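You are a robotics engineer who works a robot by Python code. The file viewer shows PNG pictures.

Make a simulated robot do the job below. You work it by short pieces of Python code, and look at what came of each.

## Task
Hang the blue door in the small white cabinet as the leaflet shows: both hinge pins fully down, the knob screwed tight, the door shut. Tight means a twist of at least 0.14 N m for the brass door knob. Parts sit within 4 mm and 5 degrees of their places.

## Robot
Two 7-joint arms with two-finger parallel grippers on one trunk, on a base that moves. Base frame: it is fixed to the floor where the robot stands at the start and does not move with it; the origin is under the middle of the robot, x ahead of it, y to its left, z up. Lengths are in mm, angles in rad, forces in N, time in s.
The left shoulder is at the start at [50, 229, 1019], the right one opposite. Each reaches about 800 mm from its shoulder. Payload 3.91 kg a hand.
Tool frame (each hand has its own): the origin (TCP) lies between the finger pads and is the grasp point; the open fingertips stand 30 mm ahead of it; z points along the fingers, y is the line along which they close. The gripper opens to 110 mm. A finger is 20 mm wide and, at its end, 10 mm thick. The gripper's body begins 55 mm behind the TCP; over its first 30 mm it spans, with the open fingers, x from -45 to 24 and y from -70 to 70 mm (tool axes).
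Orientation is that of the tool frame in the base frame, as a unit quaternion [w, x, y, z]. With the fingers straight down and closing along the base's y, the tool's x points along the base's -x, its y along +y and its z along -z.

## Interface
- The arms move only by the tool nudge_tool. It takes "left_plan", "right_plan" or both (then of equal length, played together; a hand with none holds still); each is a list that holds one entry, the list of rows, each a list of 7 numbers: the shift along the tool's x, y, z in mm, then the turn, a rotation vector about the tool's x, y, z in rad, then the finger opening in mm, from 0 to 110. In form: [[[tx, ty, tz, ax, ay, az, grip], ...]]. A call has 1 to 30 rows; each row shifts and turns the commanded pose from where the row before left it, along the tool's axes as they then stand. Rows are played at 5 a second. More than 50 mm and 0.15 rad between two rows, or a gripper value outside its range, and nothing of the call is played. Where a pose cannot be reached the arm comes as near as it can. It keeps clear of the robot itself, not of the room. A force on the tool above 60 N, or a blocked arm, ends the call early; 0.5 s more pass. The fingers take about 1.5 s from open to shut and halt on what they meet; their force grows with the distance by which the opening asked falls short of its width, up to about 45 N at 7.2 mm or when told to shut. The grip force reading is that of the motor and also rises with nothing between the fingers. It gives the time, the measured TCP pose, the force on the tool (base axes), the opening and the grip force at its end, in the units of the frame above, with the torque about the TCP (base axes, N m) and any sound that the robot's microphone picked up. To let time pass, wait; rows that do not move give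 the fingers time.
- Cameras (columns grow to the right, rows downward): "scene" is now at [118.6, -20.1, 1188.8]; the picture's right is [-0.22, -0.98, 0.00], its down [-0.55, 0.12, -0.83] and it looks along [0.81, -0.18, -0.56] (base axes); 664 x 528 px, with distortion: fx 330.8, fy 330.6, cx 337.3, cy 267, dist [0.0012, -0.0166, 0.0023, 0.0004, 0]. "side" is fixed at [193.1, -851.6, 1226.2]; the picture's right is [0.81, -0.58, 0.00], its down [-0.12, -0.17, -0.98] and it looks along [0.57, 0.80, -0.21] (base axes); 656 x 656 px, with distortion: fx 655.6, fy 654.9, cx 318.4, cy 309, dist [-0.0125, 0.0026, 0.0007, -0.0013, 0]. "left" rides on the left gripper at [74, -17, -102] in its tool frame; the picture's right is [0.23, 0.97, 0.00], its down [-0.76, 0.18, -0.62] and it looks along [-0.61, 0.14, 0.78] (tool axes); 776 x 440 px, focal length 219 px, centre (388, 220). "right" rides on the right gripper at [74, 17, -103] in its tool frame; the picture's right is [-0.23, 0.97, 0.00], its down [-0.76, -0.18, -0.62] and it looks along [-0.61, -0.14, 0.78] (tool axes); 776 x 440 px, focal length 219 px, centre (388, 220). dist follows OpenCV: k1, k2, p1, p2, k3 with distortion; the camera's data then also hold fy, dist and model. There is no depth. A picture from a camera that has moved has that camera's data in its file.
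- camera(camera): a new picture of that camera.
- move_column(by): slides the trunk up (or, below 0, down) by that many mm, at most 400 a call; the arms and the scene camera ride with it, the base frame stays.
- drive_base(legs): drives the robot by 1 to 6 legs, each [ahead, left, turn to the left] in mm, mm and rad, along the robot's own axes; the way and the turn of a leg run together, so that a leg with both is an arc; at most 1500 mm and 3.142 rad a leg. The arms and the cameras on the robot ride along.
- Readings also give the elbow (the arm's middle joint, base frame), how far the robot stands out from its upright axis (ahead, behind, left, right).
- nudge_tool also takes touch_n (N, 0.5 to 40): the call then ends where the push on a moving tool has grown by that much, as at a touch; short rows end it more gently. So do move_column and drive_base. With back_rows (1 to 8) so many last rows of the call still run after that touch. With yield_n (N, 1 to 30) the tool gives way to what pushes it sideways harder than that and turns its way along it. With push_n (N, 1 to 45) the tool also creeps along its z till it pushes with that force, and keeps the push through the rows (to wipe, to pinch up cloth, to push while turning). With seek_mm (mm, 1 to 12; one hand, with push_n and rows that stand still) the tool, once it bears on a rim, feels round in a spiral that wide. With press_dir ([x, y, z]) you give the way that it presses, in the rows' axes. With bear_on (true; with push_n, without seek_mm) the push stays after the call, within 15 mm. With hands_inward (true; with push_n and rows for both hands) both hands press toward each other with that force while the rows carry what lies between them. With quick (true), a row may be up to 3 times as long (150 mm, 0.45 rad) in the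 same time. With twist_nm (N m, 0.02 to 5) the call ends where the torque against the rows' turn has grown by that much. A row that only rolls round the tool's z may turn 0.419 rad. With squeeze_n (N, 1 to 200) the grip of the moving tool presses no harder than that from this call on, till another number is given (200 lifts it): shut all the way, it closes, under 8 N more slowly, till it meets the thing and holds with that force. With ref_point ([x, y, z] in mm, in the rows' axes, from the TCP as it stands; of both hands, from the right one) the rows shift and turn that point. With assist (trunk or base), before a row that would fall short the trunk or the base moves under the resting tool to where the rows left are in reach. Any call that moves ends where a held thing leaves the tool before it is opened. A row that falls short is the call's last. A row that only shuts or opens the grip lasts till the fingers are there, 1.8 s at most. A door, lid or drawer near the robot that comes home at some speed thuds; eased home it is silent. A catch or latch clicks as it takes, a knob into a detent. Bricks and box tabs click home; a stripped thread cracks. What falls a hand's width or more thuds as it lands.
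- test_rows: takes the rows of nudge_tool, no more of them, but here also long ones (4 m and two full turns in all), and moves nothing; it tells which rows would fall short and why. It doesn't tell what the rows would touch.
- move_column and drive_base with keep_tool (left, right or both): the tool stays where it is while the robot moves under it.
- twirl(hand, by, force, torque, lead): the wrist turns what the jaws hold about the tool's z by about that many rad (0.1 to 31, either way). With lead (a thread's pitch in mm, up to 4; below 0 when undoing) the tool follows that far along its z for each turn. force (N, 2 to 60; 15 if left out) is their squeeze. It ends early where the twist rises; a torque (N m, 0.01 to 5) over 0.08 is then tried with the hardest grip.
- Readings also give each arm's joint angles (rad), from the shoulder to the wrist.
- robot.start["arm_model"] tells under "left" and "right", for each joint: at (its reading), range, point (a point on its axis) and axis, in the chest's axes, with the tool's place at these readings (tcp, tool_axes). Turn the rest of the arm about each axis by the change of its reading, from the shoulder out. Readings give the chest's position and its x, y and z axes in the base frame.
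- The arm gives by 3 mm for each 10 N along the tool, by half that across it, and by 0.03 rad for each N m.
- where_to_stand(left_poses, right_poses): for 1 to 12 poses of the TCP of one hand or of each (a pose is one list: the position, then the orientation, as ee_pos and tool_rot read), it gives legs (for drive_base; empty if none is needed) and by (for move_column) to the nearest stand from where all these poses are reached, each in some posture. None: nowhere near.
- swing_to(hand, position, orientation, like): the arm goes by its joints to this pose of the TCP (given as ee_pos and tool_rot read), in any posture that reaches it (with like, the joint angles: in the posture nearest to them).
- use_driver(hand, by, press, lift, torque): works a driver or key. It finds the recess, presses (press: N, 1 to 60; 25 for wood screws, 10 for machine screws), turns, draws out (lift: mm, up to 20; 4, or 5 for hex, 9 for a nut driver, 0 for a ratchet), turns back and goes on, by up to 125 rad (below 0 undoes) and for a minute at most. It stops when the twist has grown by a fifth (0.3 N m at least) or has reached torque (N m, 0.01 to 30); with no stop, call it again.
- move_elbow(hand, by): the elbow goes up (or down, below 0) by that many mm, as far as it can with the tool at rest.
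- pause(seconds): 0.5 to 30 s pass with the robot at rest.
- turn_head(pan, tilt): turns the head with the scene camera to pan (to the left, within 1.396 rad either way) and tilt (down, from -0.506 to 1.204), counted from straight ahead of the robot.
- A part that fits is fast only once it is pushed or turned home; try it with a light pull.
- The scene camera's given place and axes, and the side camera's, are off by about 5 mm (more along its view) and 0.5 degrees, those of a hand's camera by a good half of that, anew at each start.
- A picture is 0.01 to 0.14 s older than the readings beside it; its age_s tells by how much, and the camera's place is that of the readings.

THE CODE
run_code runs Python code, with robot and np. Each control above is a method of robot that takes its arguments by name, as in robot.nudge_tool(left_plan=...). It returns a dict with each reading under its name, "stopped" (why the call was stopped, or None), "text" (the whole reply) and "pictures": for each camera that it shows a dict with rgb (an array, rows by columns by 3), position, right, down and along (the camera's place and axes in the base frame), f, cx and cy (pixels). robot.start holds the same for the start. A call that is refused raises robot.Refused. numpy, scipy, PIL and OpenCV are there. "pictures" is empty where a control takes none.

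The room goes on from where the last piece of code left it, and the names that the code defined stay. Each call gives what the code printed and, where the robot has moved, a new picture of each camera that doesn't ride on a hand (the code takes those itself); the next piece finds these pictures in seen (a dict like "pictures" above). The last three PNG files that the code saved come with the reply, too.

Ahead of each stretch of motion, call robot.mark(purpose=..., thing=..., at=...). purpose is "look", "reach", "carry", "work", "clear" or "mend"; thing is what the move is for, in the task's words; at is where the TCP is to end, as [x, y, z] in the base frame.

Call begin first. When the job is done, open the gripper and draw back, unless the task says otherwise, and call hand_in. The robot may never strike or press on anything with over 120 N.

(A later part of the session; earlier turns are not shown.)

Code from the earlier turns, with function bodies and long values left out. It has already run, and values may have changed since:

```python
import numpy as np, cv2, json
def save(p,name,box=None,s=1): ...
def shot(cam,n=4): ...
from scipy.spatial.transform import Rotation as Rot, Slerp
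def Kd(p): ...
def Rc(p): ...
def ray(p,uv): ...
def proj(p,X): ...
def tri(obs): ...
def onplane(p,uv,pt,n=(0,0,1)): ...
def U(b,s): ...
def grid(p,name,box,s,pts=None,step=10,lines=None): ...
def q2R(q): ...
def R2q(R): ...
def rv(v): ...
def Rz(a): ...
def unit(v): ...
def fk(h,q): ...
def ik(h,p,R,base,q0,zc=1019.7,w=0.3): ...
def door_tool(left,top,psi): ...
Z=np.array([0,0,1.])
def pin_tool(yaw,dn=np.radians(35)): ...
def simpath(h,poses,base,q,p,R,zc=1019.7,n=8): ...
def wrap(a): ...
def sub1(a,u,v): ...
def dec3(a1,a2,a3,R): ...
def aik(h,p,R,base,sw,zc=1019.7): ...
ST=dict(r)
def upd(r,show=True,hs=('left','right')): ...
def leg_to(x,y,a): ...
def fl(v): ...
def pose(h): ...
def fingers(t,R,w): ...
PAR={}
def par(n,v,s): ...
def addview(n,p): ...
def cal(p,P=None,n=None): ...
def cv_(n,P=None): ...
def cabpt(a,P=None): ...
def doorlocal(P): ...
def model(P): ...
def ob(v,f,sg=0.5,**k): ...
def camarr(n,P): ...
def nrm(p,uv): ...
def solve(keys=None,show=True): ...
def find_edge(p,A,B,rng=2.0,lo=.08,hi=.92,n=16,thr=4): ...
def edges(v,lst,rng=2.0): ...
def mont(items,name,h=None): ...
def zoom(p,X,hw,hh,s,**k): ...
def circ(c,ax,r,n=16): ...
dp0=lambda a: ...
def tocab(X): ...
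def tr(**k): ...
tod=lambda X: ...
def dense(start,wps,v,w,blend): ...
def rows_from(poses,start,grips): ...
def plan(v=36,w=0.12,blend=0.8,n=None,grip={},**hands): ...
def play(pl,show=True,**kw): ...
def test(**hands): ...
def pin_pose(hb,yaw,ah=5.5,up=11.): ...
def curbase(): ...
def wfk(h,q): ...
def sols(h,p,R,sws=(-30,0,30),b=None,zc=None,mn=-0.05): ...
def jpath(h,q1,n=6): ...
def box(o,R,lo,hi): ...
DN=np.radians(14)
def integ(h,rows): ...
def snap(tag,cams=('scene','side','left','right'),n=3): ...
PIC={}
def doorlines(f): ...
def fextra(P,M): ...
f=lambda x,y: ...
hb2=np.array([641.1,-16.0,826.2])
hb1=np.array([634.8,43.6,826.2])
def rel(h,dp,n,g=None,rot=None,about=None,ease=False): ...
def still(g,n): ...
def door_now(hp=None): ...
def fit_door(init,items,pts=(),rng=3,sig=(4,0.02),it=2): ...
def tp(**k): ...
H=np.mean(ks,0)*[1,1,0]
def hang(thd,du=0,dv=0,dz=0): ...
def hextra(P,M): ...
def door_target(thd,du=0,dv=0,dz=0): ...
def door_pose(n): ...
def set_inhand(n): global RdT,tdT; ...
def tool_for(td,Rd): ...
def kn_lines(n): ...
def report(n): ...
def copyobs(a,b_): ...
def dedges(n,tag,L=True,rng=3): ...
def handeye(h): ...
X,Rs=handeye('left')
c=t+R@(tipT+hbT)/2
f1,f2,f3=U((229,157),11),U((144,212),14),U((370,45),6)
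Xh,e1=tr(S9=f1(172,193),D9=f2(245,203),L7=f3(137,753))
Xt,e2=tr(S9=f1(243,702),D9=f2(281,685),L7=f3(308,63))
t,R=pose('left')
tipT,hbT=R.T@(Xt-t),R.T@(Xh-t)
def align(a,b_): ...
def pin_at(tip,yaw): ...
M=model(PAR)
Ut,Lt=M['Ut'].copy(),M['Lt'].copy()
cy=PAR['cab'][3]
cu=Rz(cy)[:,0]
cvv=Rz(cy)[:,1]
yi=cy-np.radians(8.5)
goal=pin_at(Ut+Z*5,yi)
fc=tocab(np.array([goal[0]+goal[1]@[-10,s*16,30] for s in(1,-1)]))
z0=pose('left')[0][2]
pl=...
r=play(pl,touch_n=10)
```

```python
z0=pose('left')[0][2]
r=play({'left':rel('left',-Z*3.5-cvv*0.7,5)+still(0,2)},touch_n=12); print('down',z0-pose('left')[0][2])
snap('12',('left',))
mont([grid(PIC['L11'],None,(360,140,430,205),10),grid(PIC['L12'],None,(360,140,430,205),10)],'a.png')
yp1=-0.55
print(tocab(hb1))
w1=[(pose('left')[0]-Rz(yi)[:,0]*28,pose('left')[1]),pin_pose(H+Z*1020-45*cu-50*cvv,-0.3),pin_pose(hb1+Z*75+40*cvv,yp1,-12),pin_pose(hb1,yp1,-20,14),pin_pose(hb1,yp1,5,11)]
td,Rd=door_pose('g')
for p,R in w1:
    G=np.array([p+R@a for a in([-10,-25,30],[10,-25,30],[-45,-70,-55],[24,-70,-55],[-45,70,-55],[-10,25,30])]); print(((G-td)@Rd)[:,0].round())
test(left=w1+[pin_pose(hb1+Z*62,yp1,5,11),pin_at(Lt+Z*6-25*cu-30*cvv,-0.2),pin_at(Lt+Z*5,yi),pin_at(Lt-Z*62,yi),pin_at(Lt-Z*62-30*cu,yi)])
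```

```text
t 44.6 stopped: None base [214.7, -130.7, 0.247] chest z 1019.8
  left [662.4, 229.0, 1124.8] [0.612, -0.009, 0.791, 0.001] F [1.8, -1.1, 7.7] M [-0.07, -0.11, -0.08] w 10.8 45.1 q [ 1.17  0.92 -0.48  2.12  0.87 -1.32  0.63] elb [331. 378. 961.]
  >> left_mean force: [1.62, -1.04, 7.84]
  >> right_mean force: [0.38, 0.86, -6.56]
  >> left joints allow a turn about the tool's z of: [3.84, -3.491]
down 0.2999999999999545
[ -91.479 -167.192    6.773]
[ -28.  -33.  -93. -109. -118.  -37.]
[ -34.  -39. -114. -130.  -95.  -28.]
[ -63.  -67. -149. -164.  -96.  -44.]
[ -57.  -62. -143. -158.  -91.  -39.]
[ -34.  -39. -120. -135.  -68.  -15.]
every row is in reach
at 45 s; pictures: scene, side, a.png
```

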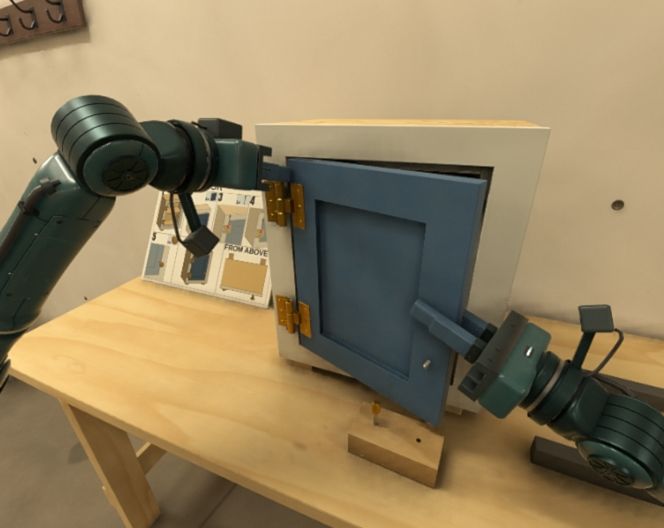

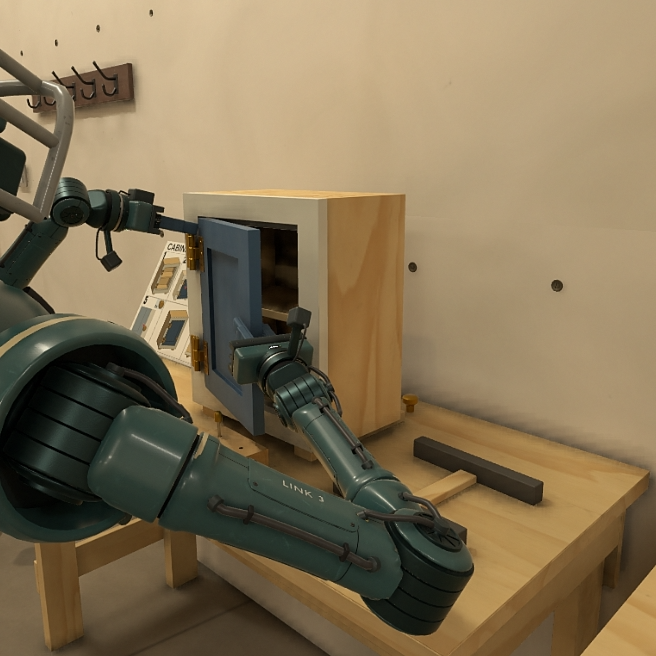

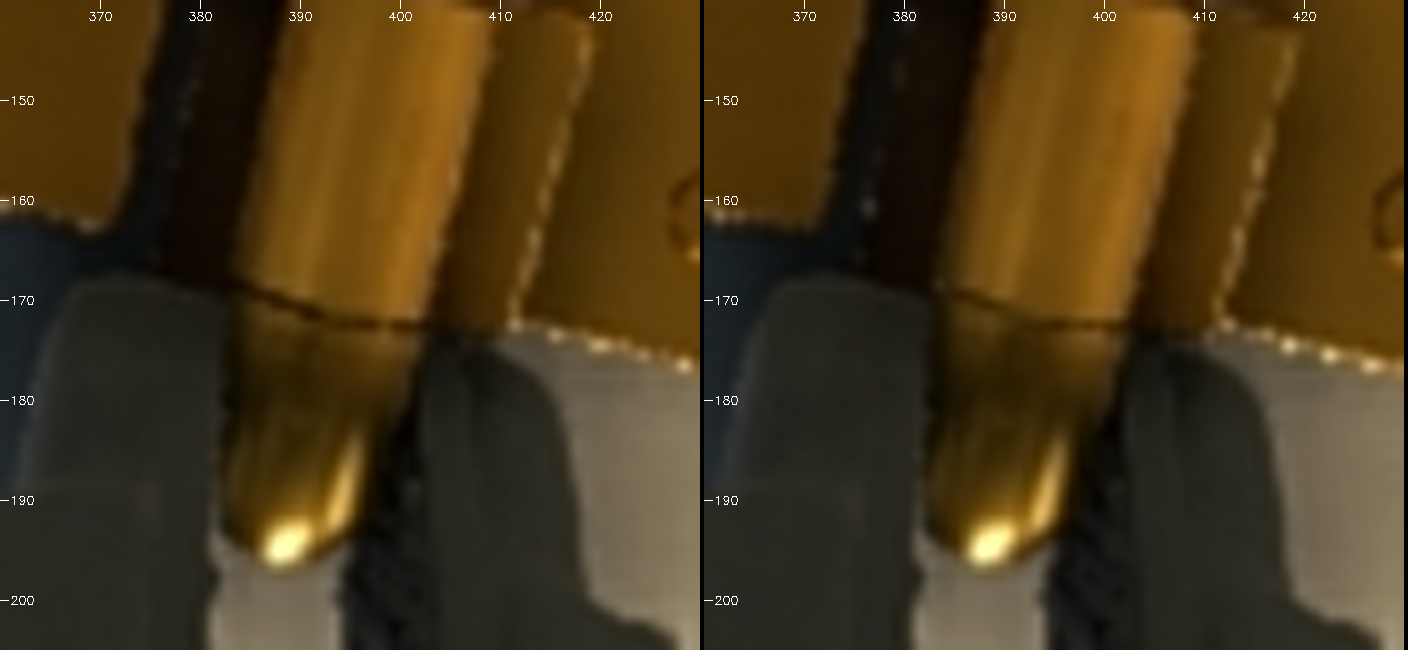

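```python
pL=pin_pose(hb1,yp1,5.0,11.)
robot.mark(purpose='clear',thing='upper hinge pin',at=fl(w1[0][0]))
r=play({'left':rel('left',Z*3.3,2,g=[0,18])+still(18,1)})
robot.mark(purpose='reach',thing='lower hinge pin',at=fl(pL[0]))
pl=plan(left=w1[:3]+[pin_pose(hb1,yp1,-16,13)],v=22,blend=0.4)
for i,row in enumerate(pl['left']): row[6]=18. if i<3 else 30.
r=play(pl)
snap('13')
ln=[circ(hb1+Z*dz_,Z,6) for dz_ in(0,12.5)]
mont([zoom(cal(PIC['L13']),hb1,55,55,7,lines=ln),zoom(cal(PIC['S13']),hb1,45,45,8,lines=ln)],'a.png'); print(proj(cal(PIC['L13']),hb1),proj(cal(PIC['S13']),hb1))
mont([zoom(cal(PIC['S13']),Ut-Z*10,20,42,10),zoom(cal(PIC['D13']),Ut-Z*10,18,42,10),zoom(cal(PIC['S13']),Lt-Z*10,20,42,10),zoom(cal(PIC['D13']),Lt-Z*10,18,42,10)],'b.png')
```

```text
t 45.4 stopped: None base [214.7, -130.7, 0.247] chest z 1019.7
  left [662.2, 228.9, 1123.9] [0.61, -0.009, 0.793, -0.002] F [0.4, -0.4, 0.3] M [-0.01, 0.02, 0.04] w 17.6 0.1 q [ 1.17  0.92 -0.48  2.12  0.87 -1.32  0.63] elb [331. 378. 961.]
  >> left joints allow a turn about the tool's z of: [3.84, -3.491]
t 49.7 stopped: None base [214.7, -130.7, 0.247] chest z 1019.6
  left [594.9, 66.4, 845.6] [0.592, 0.211, 0.76, -0.165] F [0.3, -0.3, -1.0] M [-0.04, 0.0, -0.01] w 29.9 0.1 q [ 0.2   0.9  -0.57  2.37  0.56 -0.54  0.34] elb [204. 342. 824.]
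  >> left joints allow a turn about the tool's z of: [5.236, -2.793]
[[392.746 162.504]] [[376.613 411.441]]
at 50 s; pictures: scene, side, a.png, b.png
```

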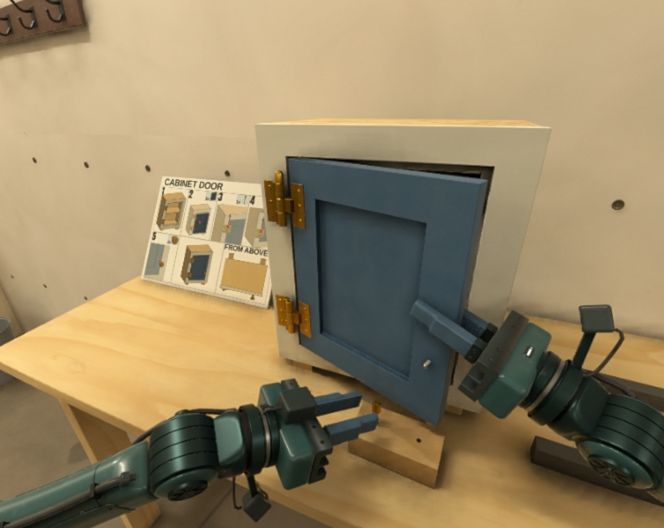

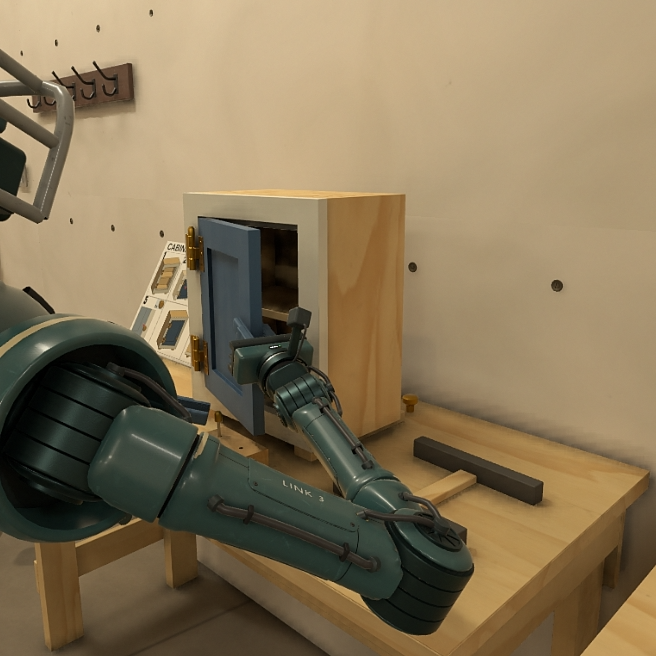

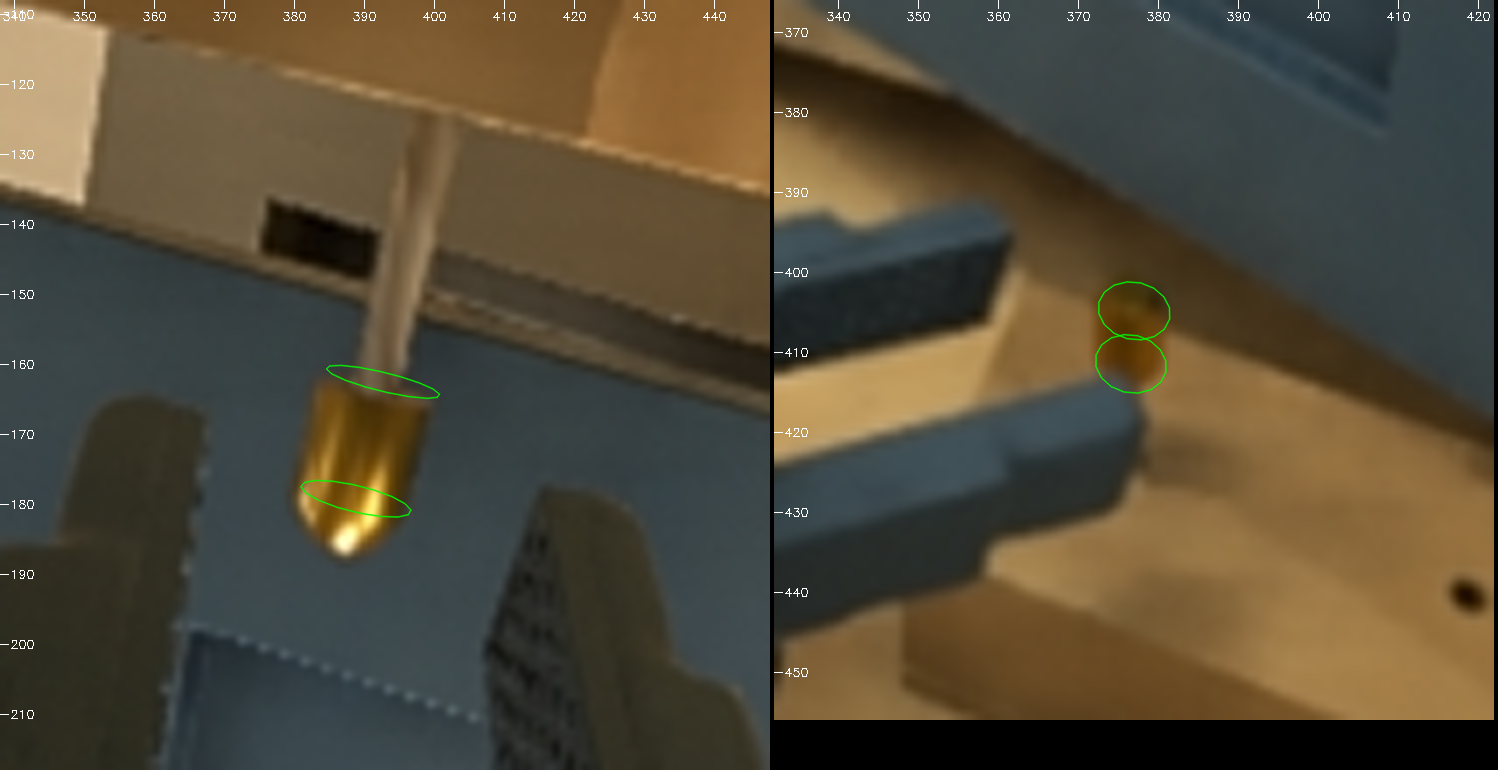

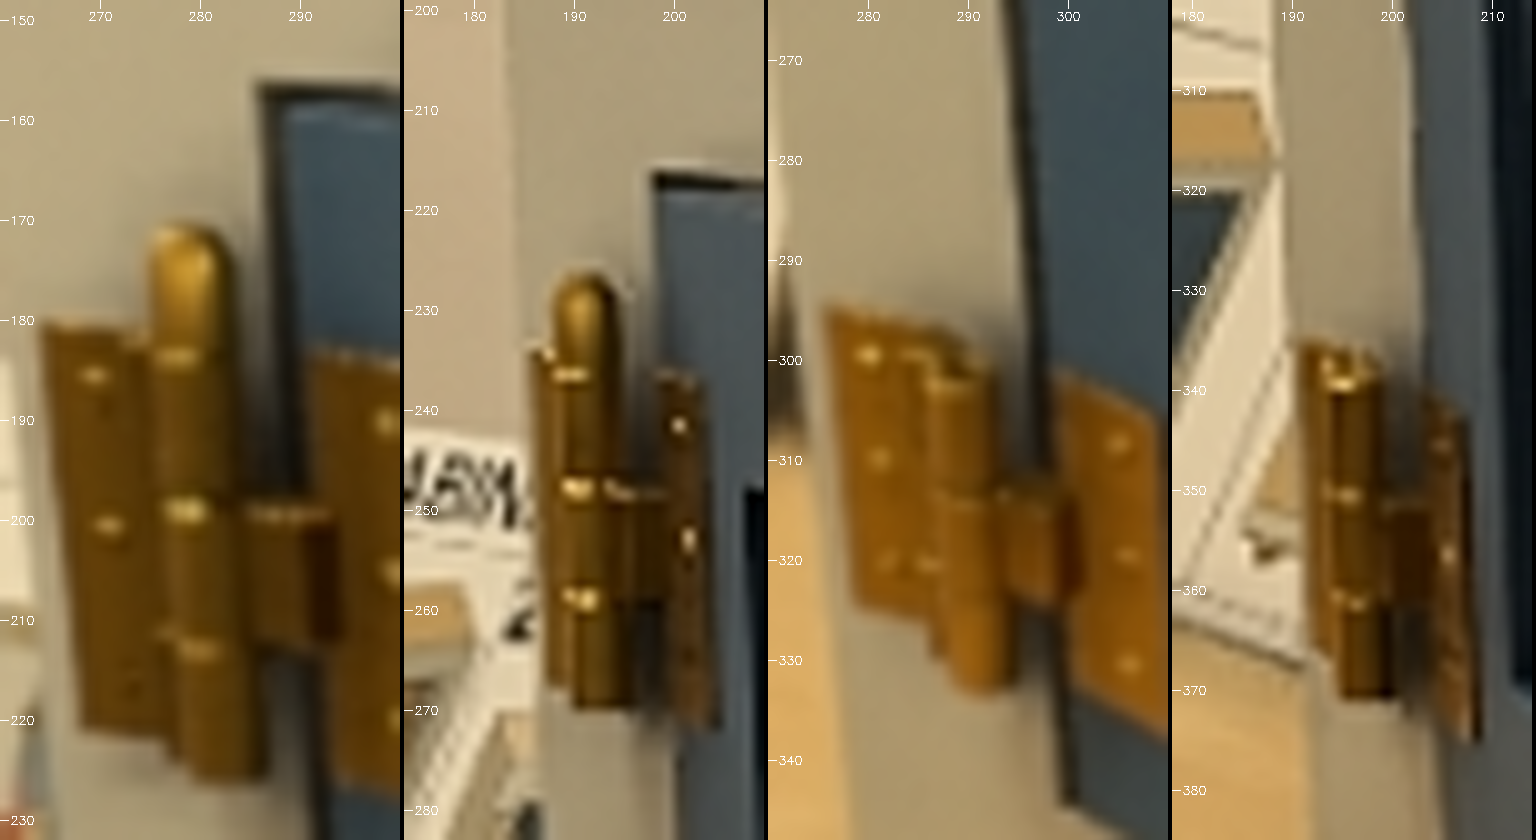

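```python
def calh(n):
    p=dict(PIC[n]); h=p['cam']; t,R=p['hands'][h]; s=-1 if h=='left' else 1
    p['position']=t+R@[73.8,s*17.0,-102.7]; p['right'],p['down'],p['along']=(R@handeye(h)[1].mean().as_matrix()).T; return cal(p)
X=onplane(calh('L13'),(391.3,163.2),hb1,Rz(yp1)[:,0]); X0=onplane(calh('L5'),(392.6,170.6),hb2,Rz(yp1)[:,0]); t5,R5=PIC['L5']['hands']['left']; print(X,R5.T@(X0-t5))
R=pin_tool(yp1,DN); ref=R5.T@(X0-t5); ref=ref+R.T@Rz(yp1)[:,0]*(27.8-ref[2]); goal=(X-R@ref,R); print(goal[0]-pL[0])
assert np.linalg.norm(goal[0]-pL[0])<2.5
pl=plan(left=[goal],v=6); pl['left']+=still(0,2)
r=play(pl)
snap('14',('left',))
if 10<ST['left_gripper_width']<12.5:
    robot.mark(purpose='carry',thing='lower hinge pin',at=fl(pin_at(Lt-Z*61,yi)[0]))
    p,R=pose('left')
    r=play(plan(left=[(p+Z*55,R),(p+Z*85+30*cvv,R),pin_at(Lt+Z*7-35*cu-60*cvv,-0.22),pin_at(Lt+Z*6-8*cu,yi)],v=14,blend=0.5))
snap('15')
t,R=pose('left'); c=t+R@(tipT+hbT)/2-Z*5
mont([zoom(cal(PIC['S15']),c,16,33,14),zoom(cal(PIC['D15']),c,16,33,14),grid(PIC['L15'],None,(370,30,450,200),6)],'a.png'); print(proj(cal(PIC['S15']),c).round()-[16,33],proj(cal(PIC['D15']),c).round()-[16,33])
```

```text
[633.822  42.005 826.234] [12.437 -1.312 27.44 ]
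[-0.179 -0.546  0.483]
t 52.1 stopped: None base [214.7, -130.7, 0.247] chest z 1019.6
  left [615.6, 57.0, 845.2] [0.591, 0.217, 0.758, -0.17] F [-0.3, 0.6, 0.4] M [0.0, 0.01, 0.01] w 10.7 45.4 q [ 0.29  0.84 -0.63  2.3   0.59 -0.56  0.3 ] elb [232. 337. 819.]
  >> left_mean force: [-0.13, -0.28, 0.35]
  >> right_mean force: [-0.01, 0.1, -6.52]
  >> left joints allow a turn about the tool's z of: [5.236, -2.967]
t 57.0 stopped: None base [214.7, -130.7, 0.247] chest z 1019.6
  left [654.4, 225.9, 1001.4] [0.607, -0.01, 0.795, 0.001] F [0.3, 0.1, 0.0] M [0.0, 0.0, -0.01] w 10.7 44.4 q [ 0.66  0.97 -0.36  2.28  0.62 -1.11  0.69] elb [272. 374. 889.]
  >> left joints allow a turn about the tool's z of: [4.189, -3.491]
[[269. 254.]] [[175. 290.]]
at 57 s; pictures: scene, side, a.png
```

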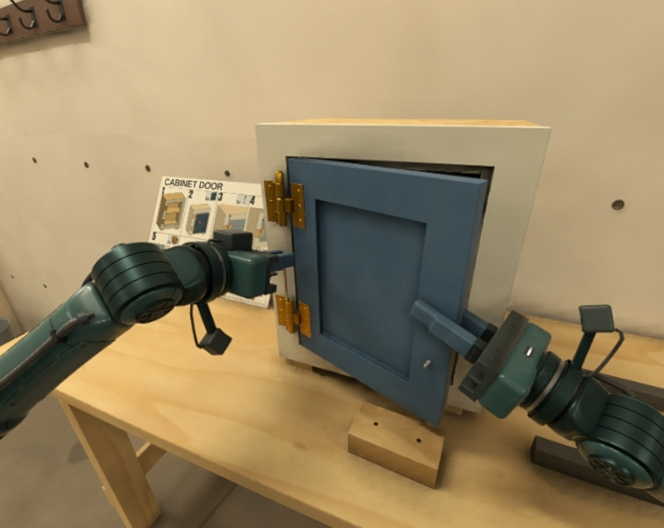

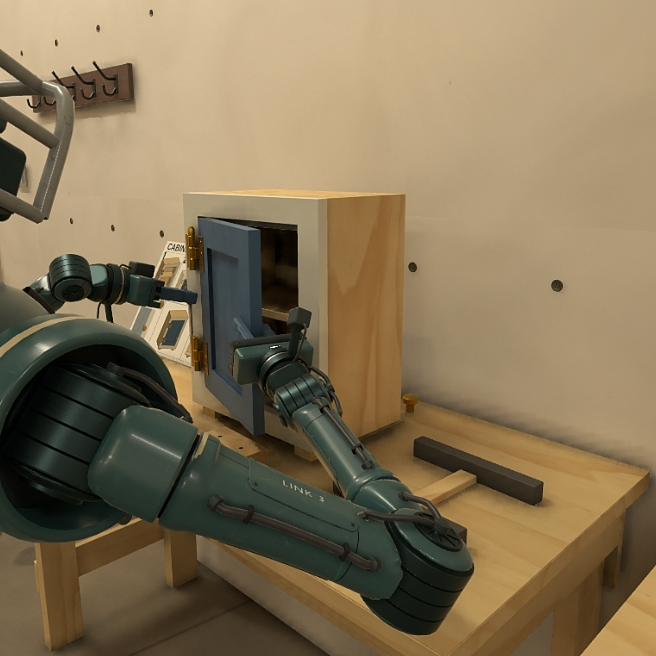

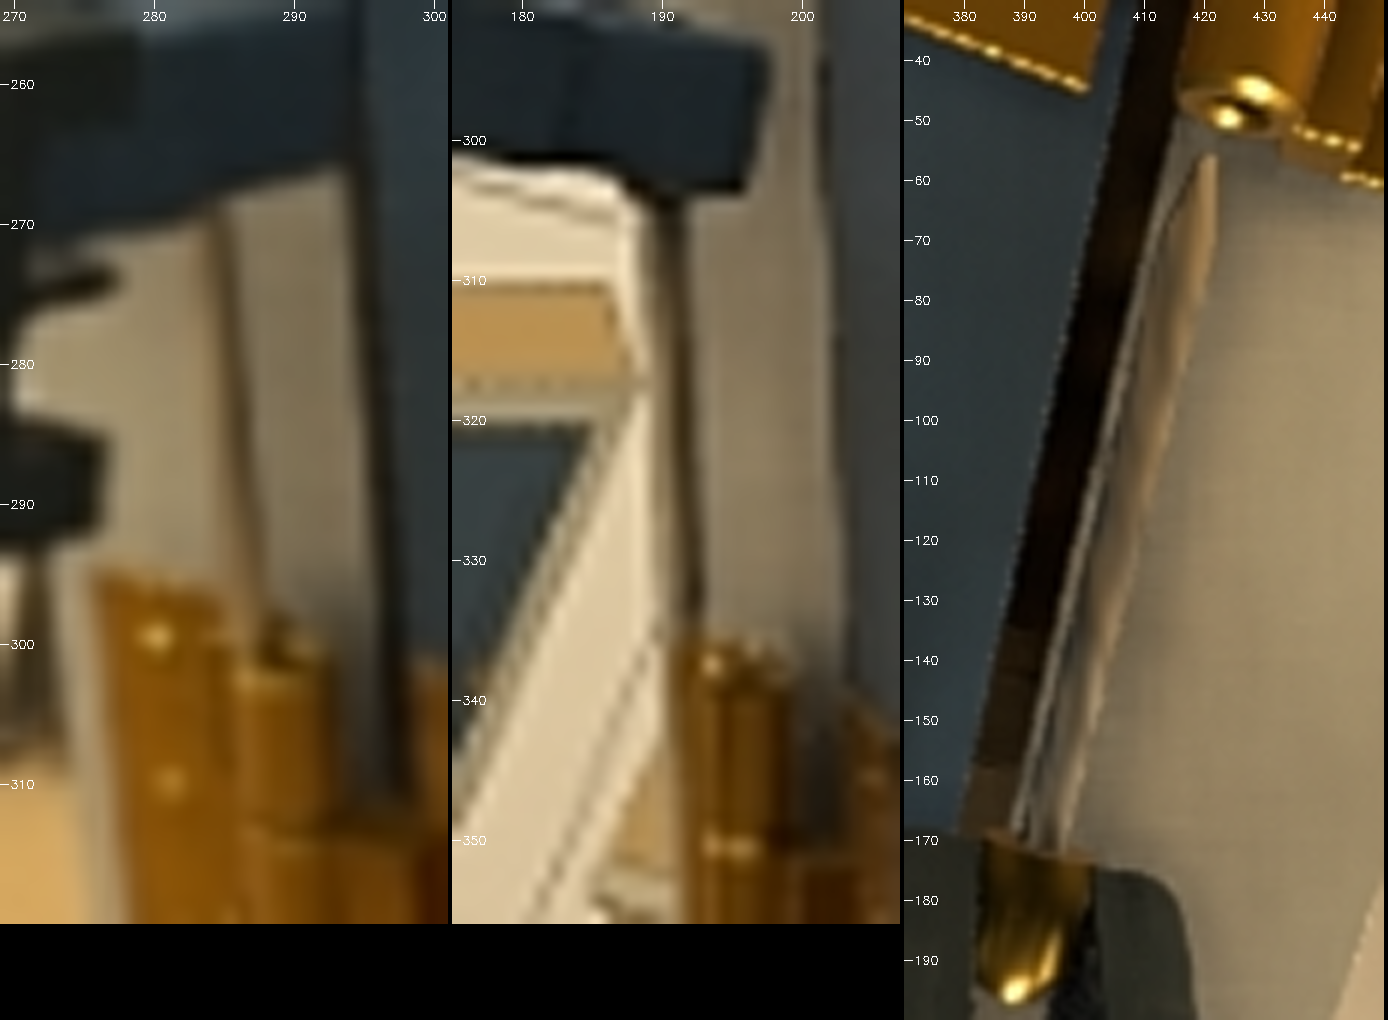

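```python
f1,f2,f3=U((269,254),14),U((175,290),14),U((370,30),6)
cs=dict(S=cal(PIC['S15']),D=cal(PIC['D15']),L=calh('L15'))
Xk,e0=tri([(cs['S'],f1(278,657)),(cs['D'],f2(290,665)),(cs['L'],f3(335,113))])
Xt,e1=tri([(cs['S'],f1(258,618)),(cs['D'],f2(238,625)),(cs['L'],f3(306,153))])
Xh,e2=tri([(cs['D'],f2(211,203)),(cs['L'],f3(136,851))])
t,R=pose('left'); print(Xk,Lt,e0,Xt,e1,Xh,e2,'dir',Xt-Xh,'need',Xk-Xt,R.T@(Xh-t),hbT)
dp=(Xk-Xt)*[1,1,0]-Z*1.5; assert np.linalg.norm(dp)<11
r=play({'left':rel('left',dp,4,ease=True)},touch_n=5)
snap('16')
mont([zoom(cal(PIC['S16']),Lt+Z*10,16,30,14),zoom(cal(PIC['D16']),Lt+Z*10,14,30,14),grid(PIC['L16'],None,(390,14,450,98),10)],'a.png')
```

```text
[685.818 228.008 916.213] [685.781 227.361 916.373] [[-0.0, -0.0], [-0.1, 0.7], [-0.5, 2.8]] [678.904 225.679 923.371] [[-0.5, 1.3], [0.5, 0.6], [-0.8, 7.0]] [676.357 224.647 982.133] [[-0.1, -0.3], [-0.1, -0.9]] dir [  2.547   1.032 -58.762] need [ 6.914  2.33  -7.158] [12.821 -1.425 26.239] [11.885 -0.164 27.268]
t 58.3 stopped: None base [214.7, -130.7, 0.247] chest z 1019.6
  left [659.3, 228.3, 1001.5] [0.607, -0.01, 0.795, 0.001] F [-0.8, 0.0, -0.1] M [0.0, 0.0, -0.01] w 10.7 44.7 q [ 0.67  0.96 -0.37  2.26  0.62 -1.1   0.68] elb [272. 374. 886.]
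  >> left joints allow a turn about the tool's z of: [4.189, -3.491]
at 58 s; pictures: scene, side, a.png
```

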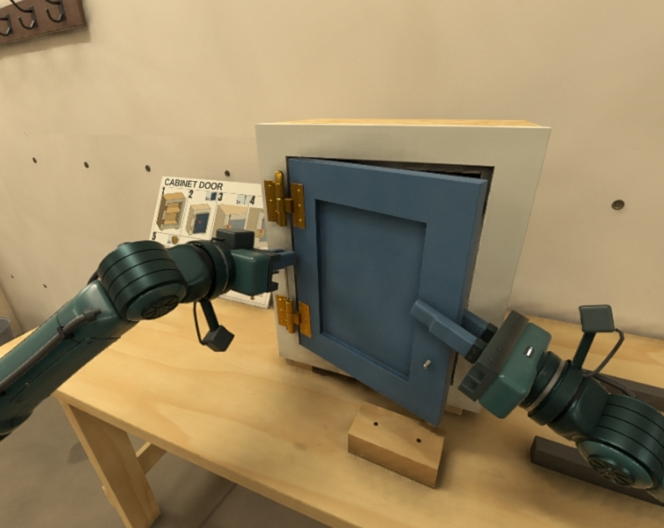

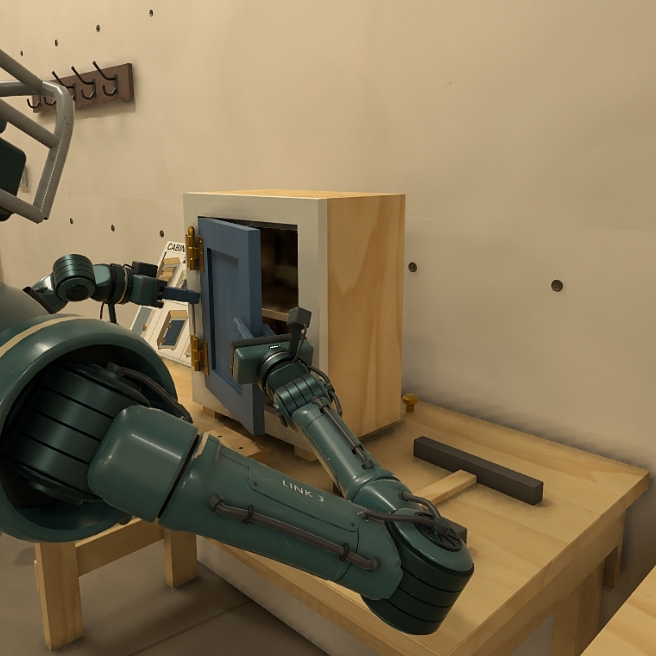

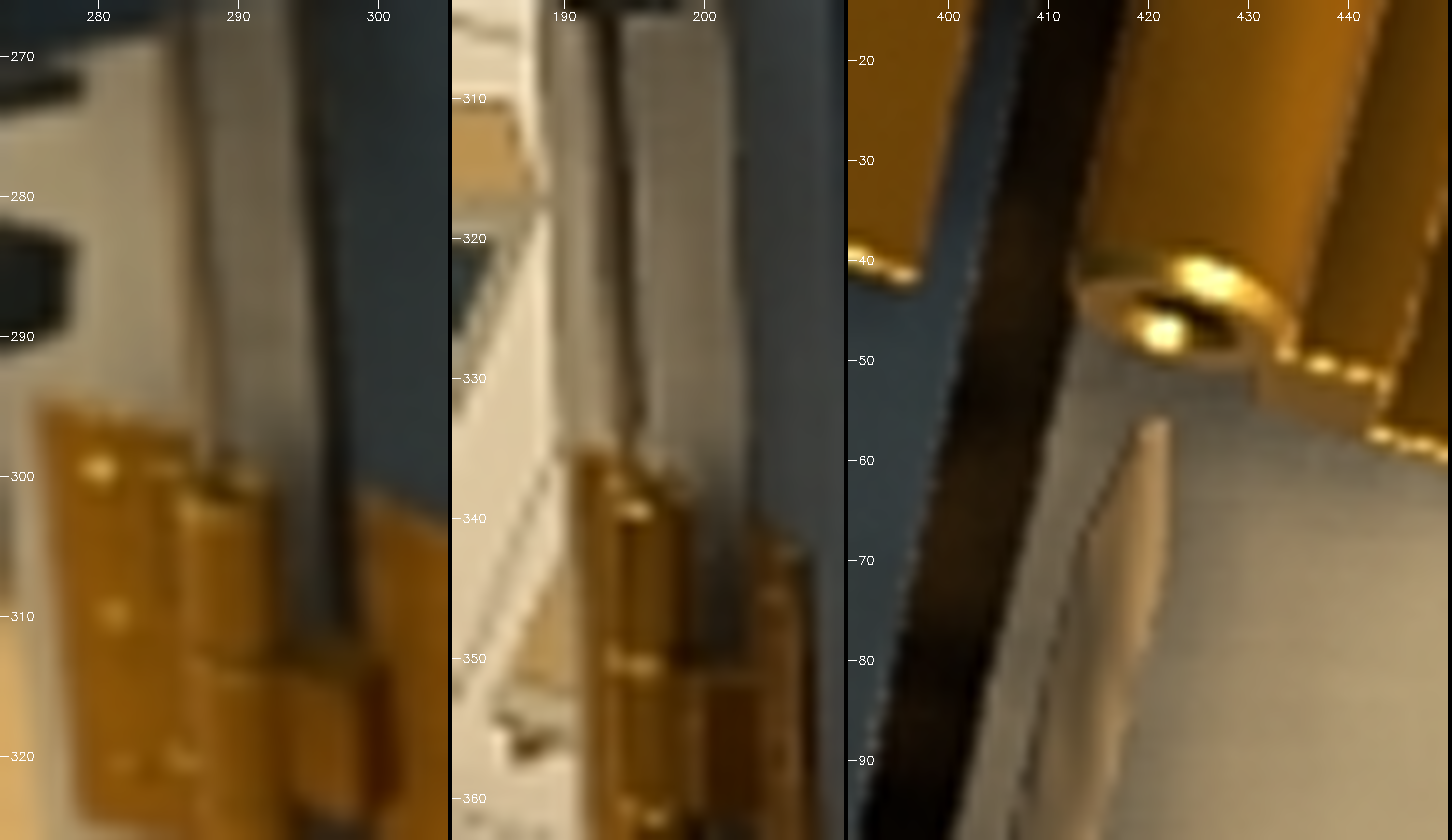

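```python
p,R=pose('left'); z0=p[2]; tip=p+R@tipT; Q=rv(cvv*0.018)
p1=tip+Q@(p-tip)+cu*1.3-cvv*0.4
robot.mark(purpose='work',thing='lower hinge pin',at=fl(p1-Z*66))
r=play(plan(left=[(p1-Z*4,Q@R),(p1-Z*70.5,Q@R)],v=4,blend=0.3),touch_n=10); upd(r,hs=['right']); print('down',z0-pose('left')[0][2])
snap('17')
mont([zoom(cal(PIC['S17']),Lt-Z*10,20,42,10),zoom(cal(PIC['D17']),Lt-Z*10,18,42,10),zoom(cal(PIC['L17']),Lt-Z*20,50,84,5)],'a.png')
```

```text
t 62.7 stopped: stopped in row 20 (left hand): the force on the tool changed by as much as was asked; the commanded pose now lies on the row's line, as far along as the tool got base [214.7, -130.7, 0.247] chest z 1019.4
  left [663.4, 228.1, 937.5] [0.601, -0.011, 0.799, 0.001] F [-1.3, -0.6, -4.2] M [0.07, -0.08, 0.08] w 10.7 44.6 q [ 0.47  0.95 -0.37  2.25  0.47 -0.96  0.7 ] elb [245. 364. 860.]
  >> left joints allow a turn about the tool's z of: [4.363, -3.491]
  >> stopped in row 20 (left hand): the force on the tool changed by as much as was asked; the commanded pose now lies on the row's line, as far along as the tool got
t 62.7 stopped: stopped in row 20 (left hand): the force on the tool changed by as much as was asked; the commanded pose now lies on the row's line, as far along as the tool got base [214.7, -130.7, 0.247] chest z 1019.4
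  right [667.6, -14.7, 982.1] [-0.519, 0.456, 0.386, 0.611] F [-0.4, -1.0, -4.8] M [-0.47, 0.11, -0.02] w 19.0 45.0 q [ 0.9   0.72 -1.08  2.02  0.72  0.09 -2.73] elb [ 563. -482.  876.]
  >> left joints allow a turn about the tool's z of: [4.363, -3.491]
  >> stopped in row 20 (left hand): the force on the tool changed by as much as was asked; the commanded pose now lies on the row's line, as far along as the tool got
down 64.0
at 63 s; pictures: scene, side, a.png
```

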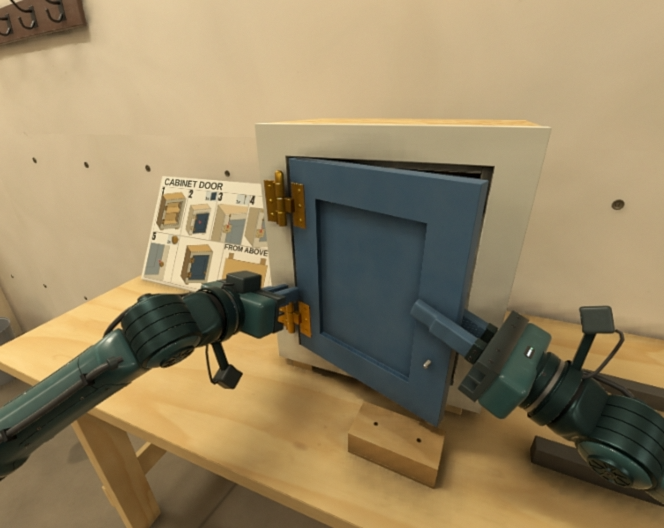

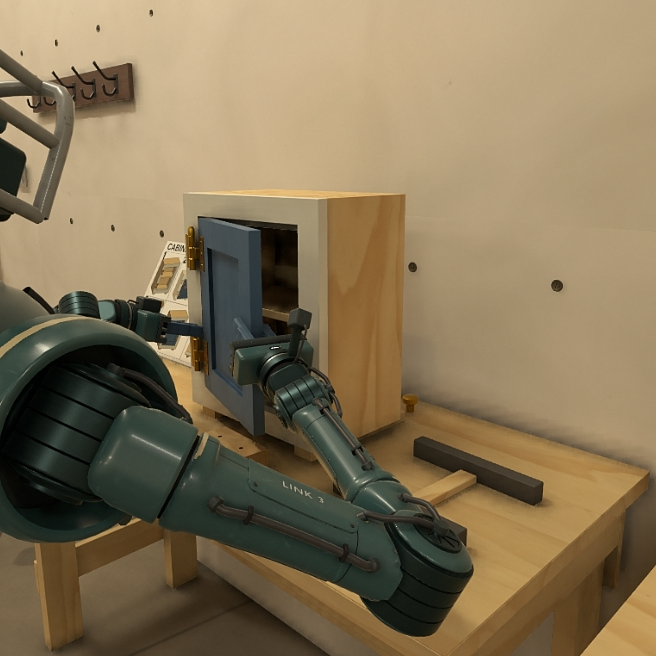

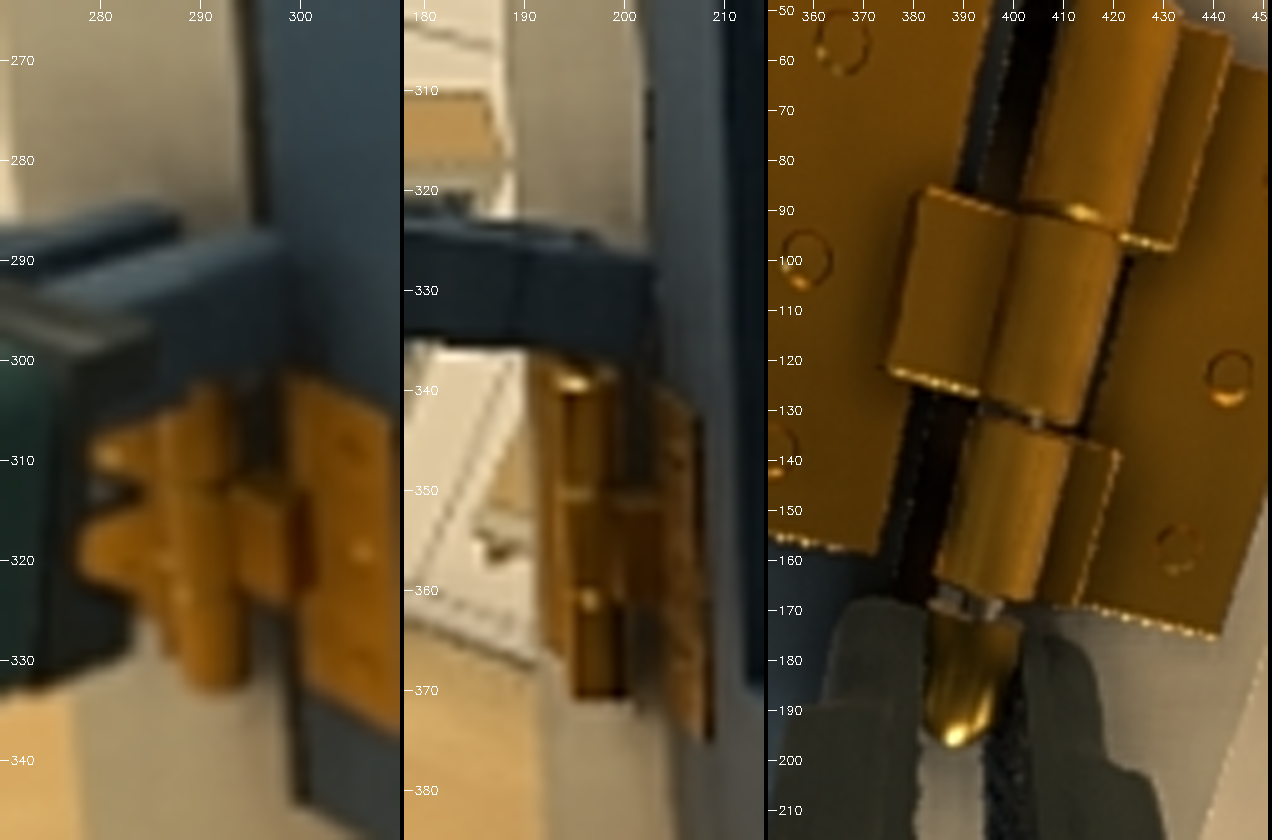

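```python
z0=pose('left')[0][2]
r=play({'left':rel('left',-Z*7,6)+still(0,2)},touch_n=30); print('down',z0-pose('left')[0][2])
snap('18',('left',))
mont([grid(PIC['L12'],None,(360,140,430,205),10),grid(PIC['L18'],None,(360,140,430,205),10)],'a.png')
```

```text
t 64.5 stopped: None base [217.4, -134.5, 0.246] chest z 1019.7
  left [664.2, 227.7, 936.8] [0.605, -0.01, 0.796, 0.0] F [3.1, -0.4, 7.1] M [0.14, -0.17, 0.0] w 10.7 45.4 q [ 0.46  0.95 -0.37  2.25  0.46 -0.94  0.7 ] elb [246. 363. 859.]
  >> left_mean force: [3.96, -0.2, 7.02]
  >> right_mean force: [0.32, 0.41, -5.27]
  >> left joints allow a turn about the tool's z of: [4.363, -3.142]
down 0.7000000000000455
at 65 s; pictures: scene, side, a.png
```

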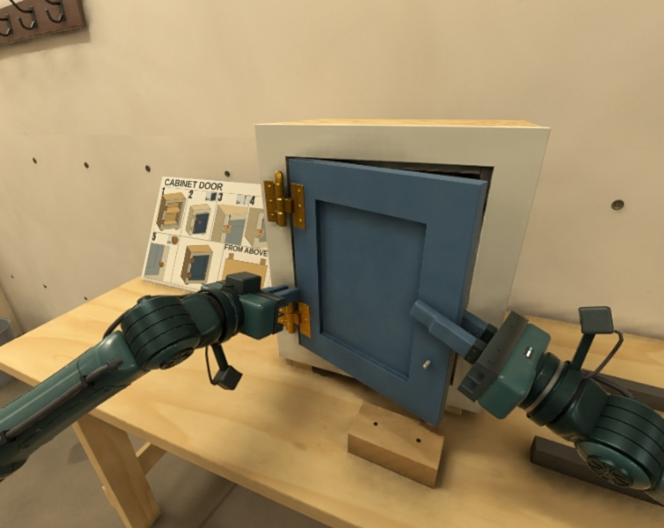

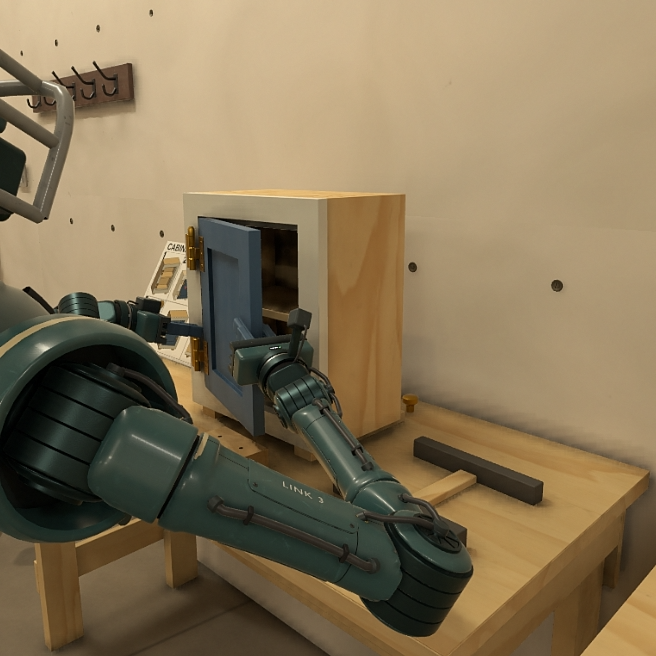

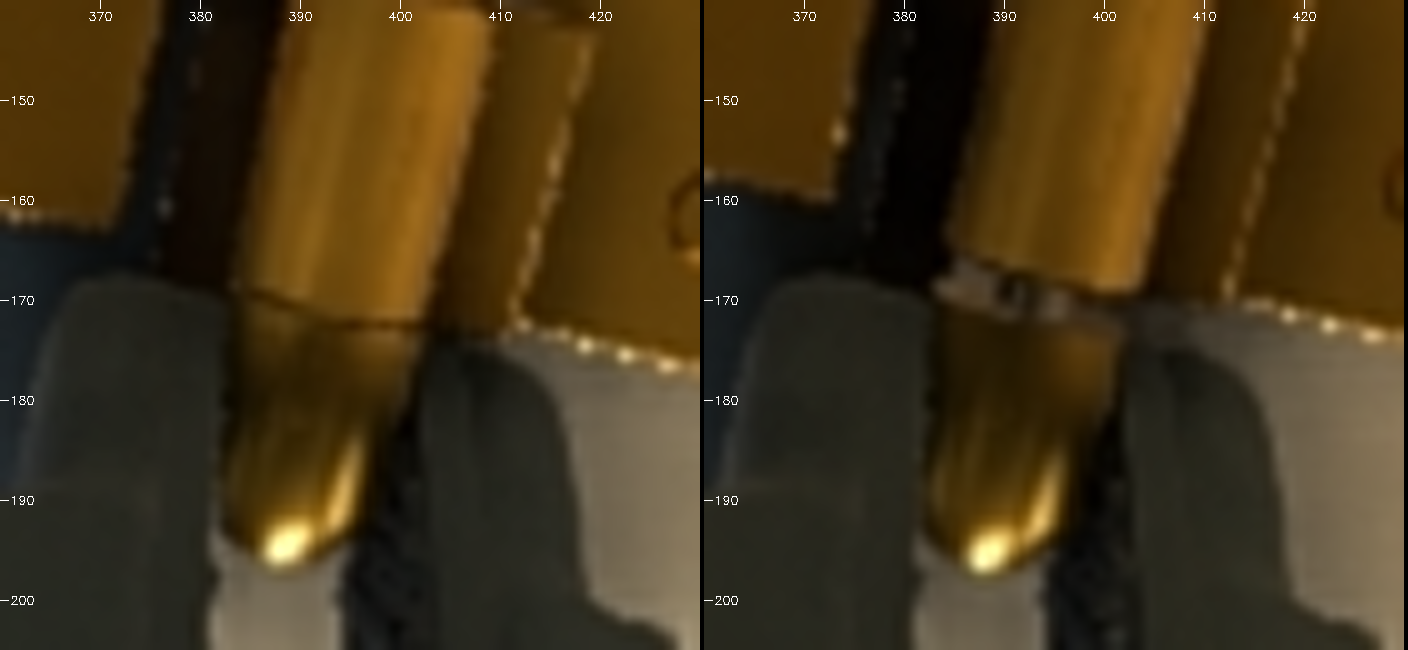

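```python
z0=pose('left')[0][2]
r=play({'left':rel('left',-Z*6+cu*0.8,6)+still(0,2)},touch_n=25); print('down',z0-pose('left')[0][2])
snap('19',('left',))
mont([grid(PIC['L18'],None,(360,140,430,205),10),grid(PIC['L19'],None,(360,140,430,205),10)],'a.png')
```

```text
t 66.3 stopped: None base [217.3, -134.5, 0.246] chest z 1021.3
  left [664.6, 227.8, 934.7] [0.607, -0.01, 0.794, 0.0] F [-0.1, 0.1, 12.9] M [0.03, -0.13, 0.0] w 10.7 45.1 q [ 0.45  0.94 -0.37  2.25  0.44 -0.93  0.7 ] elb [242. 363. 859.]
  >> left_mean force: [0.58, -0.06, 11.84]
  >> right_mean force: [0.4, 0.69, -5.97]
  >> left joints allow a turn about the tool's z of: [4.363, -2.967]
down 2.099999999999909
at 66 s; pictures: scene, side, a.png
```

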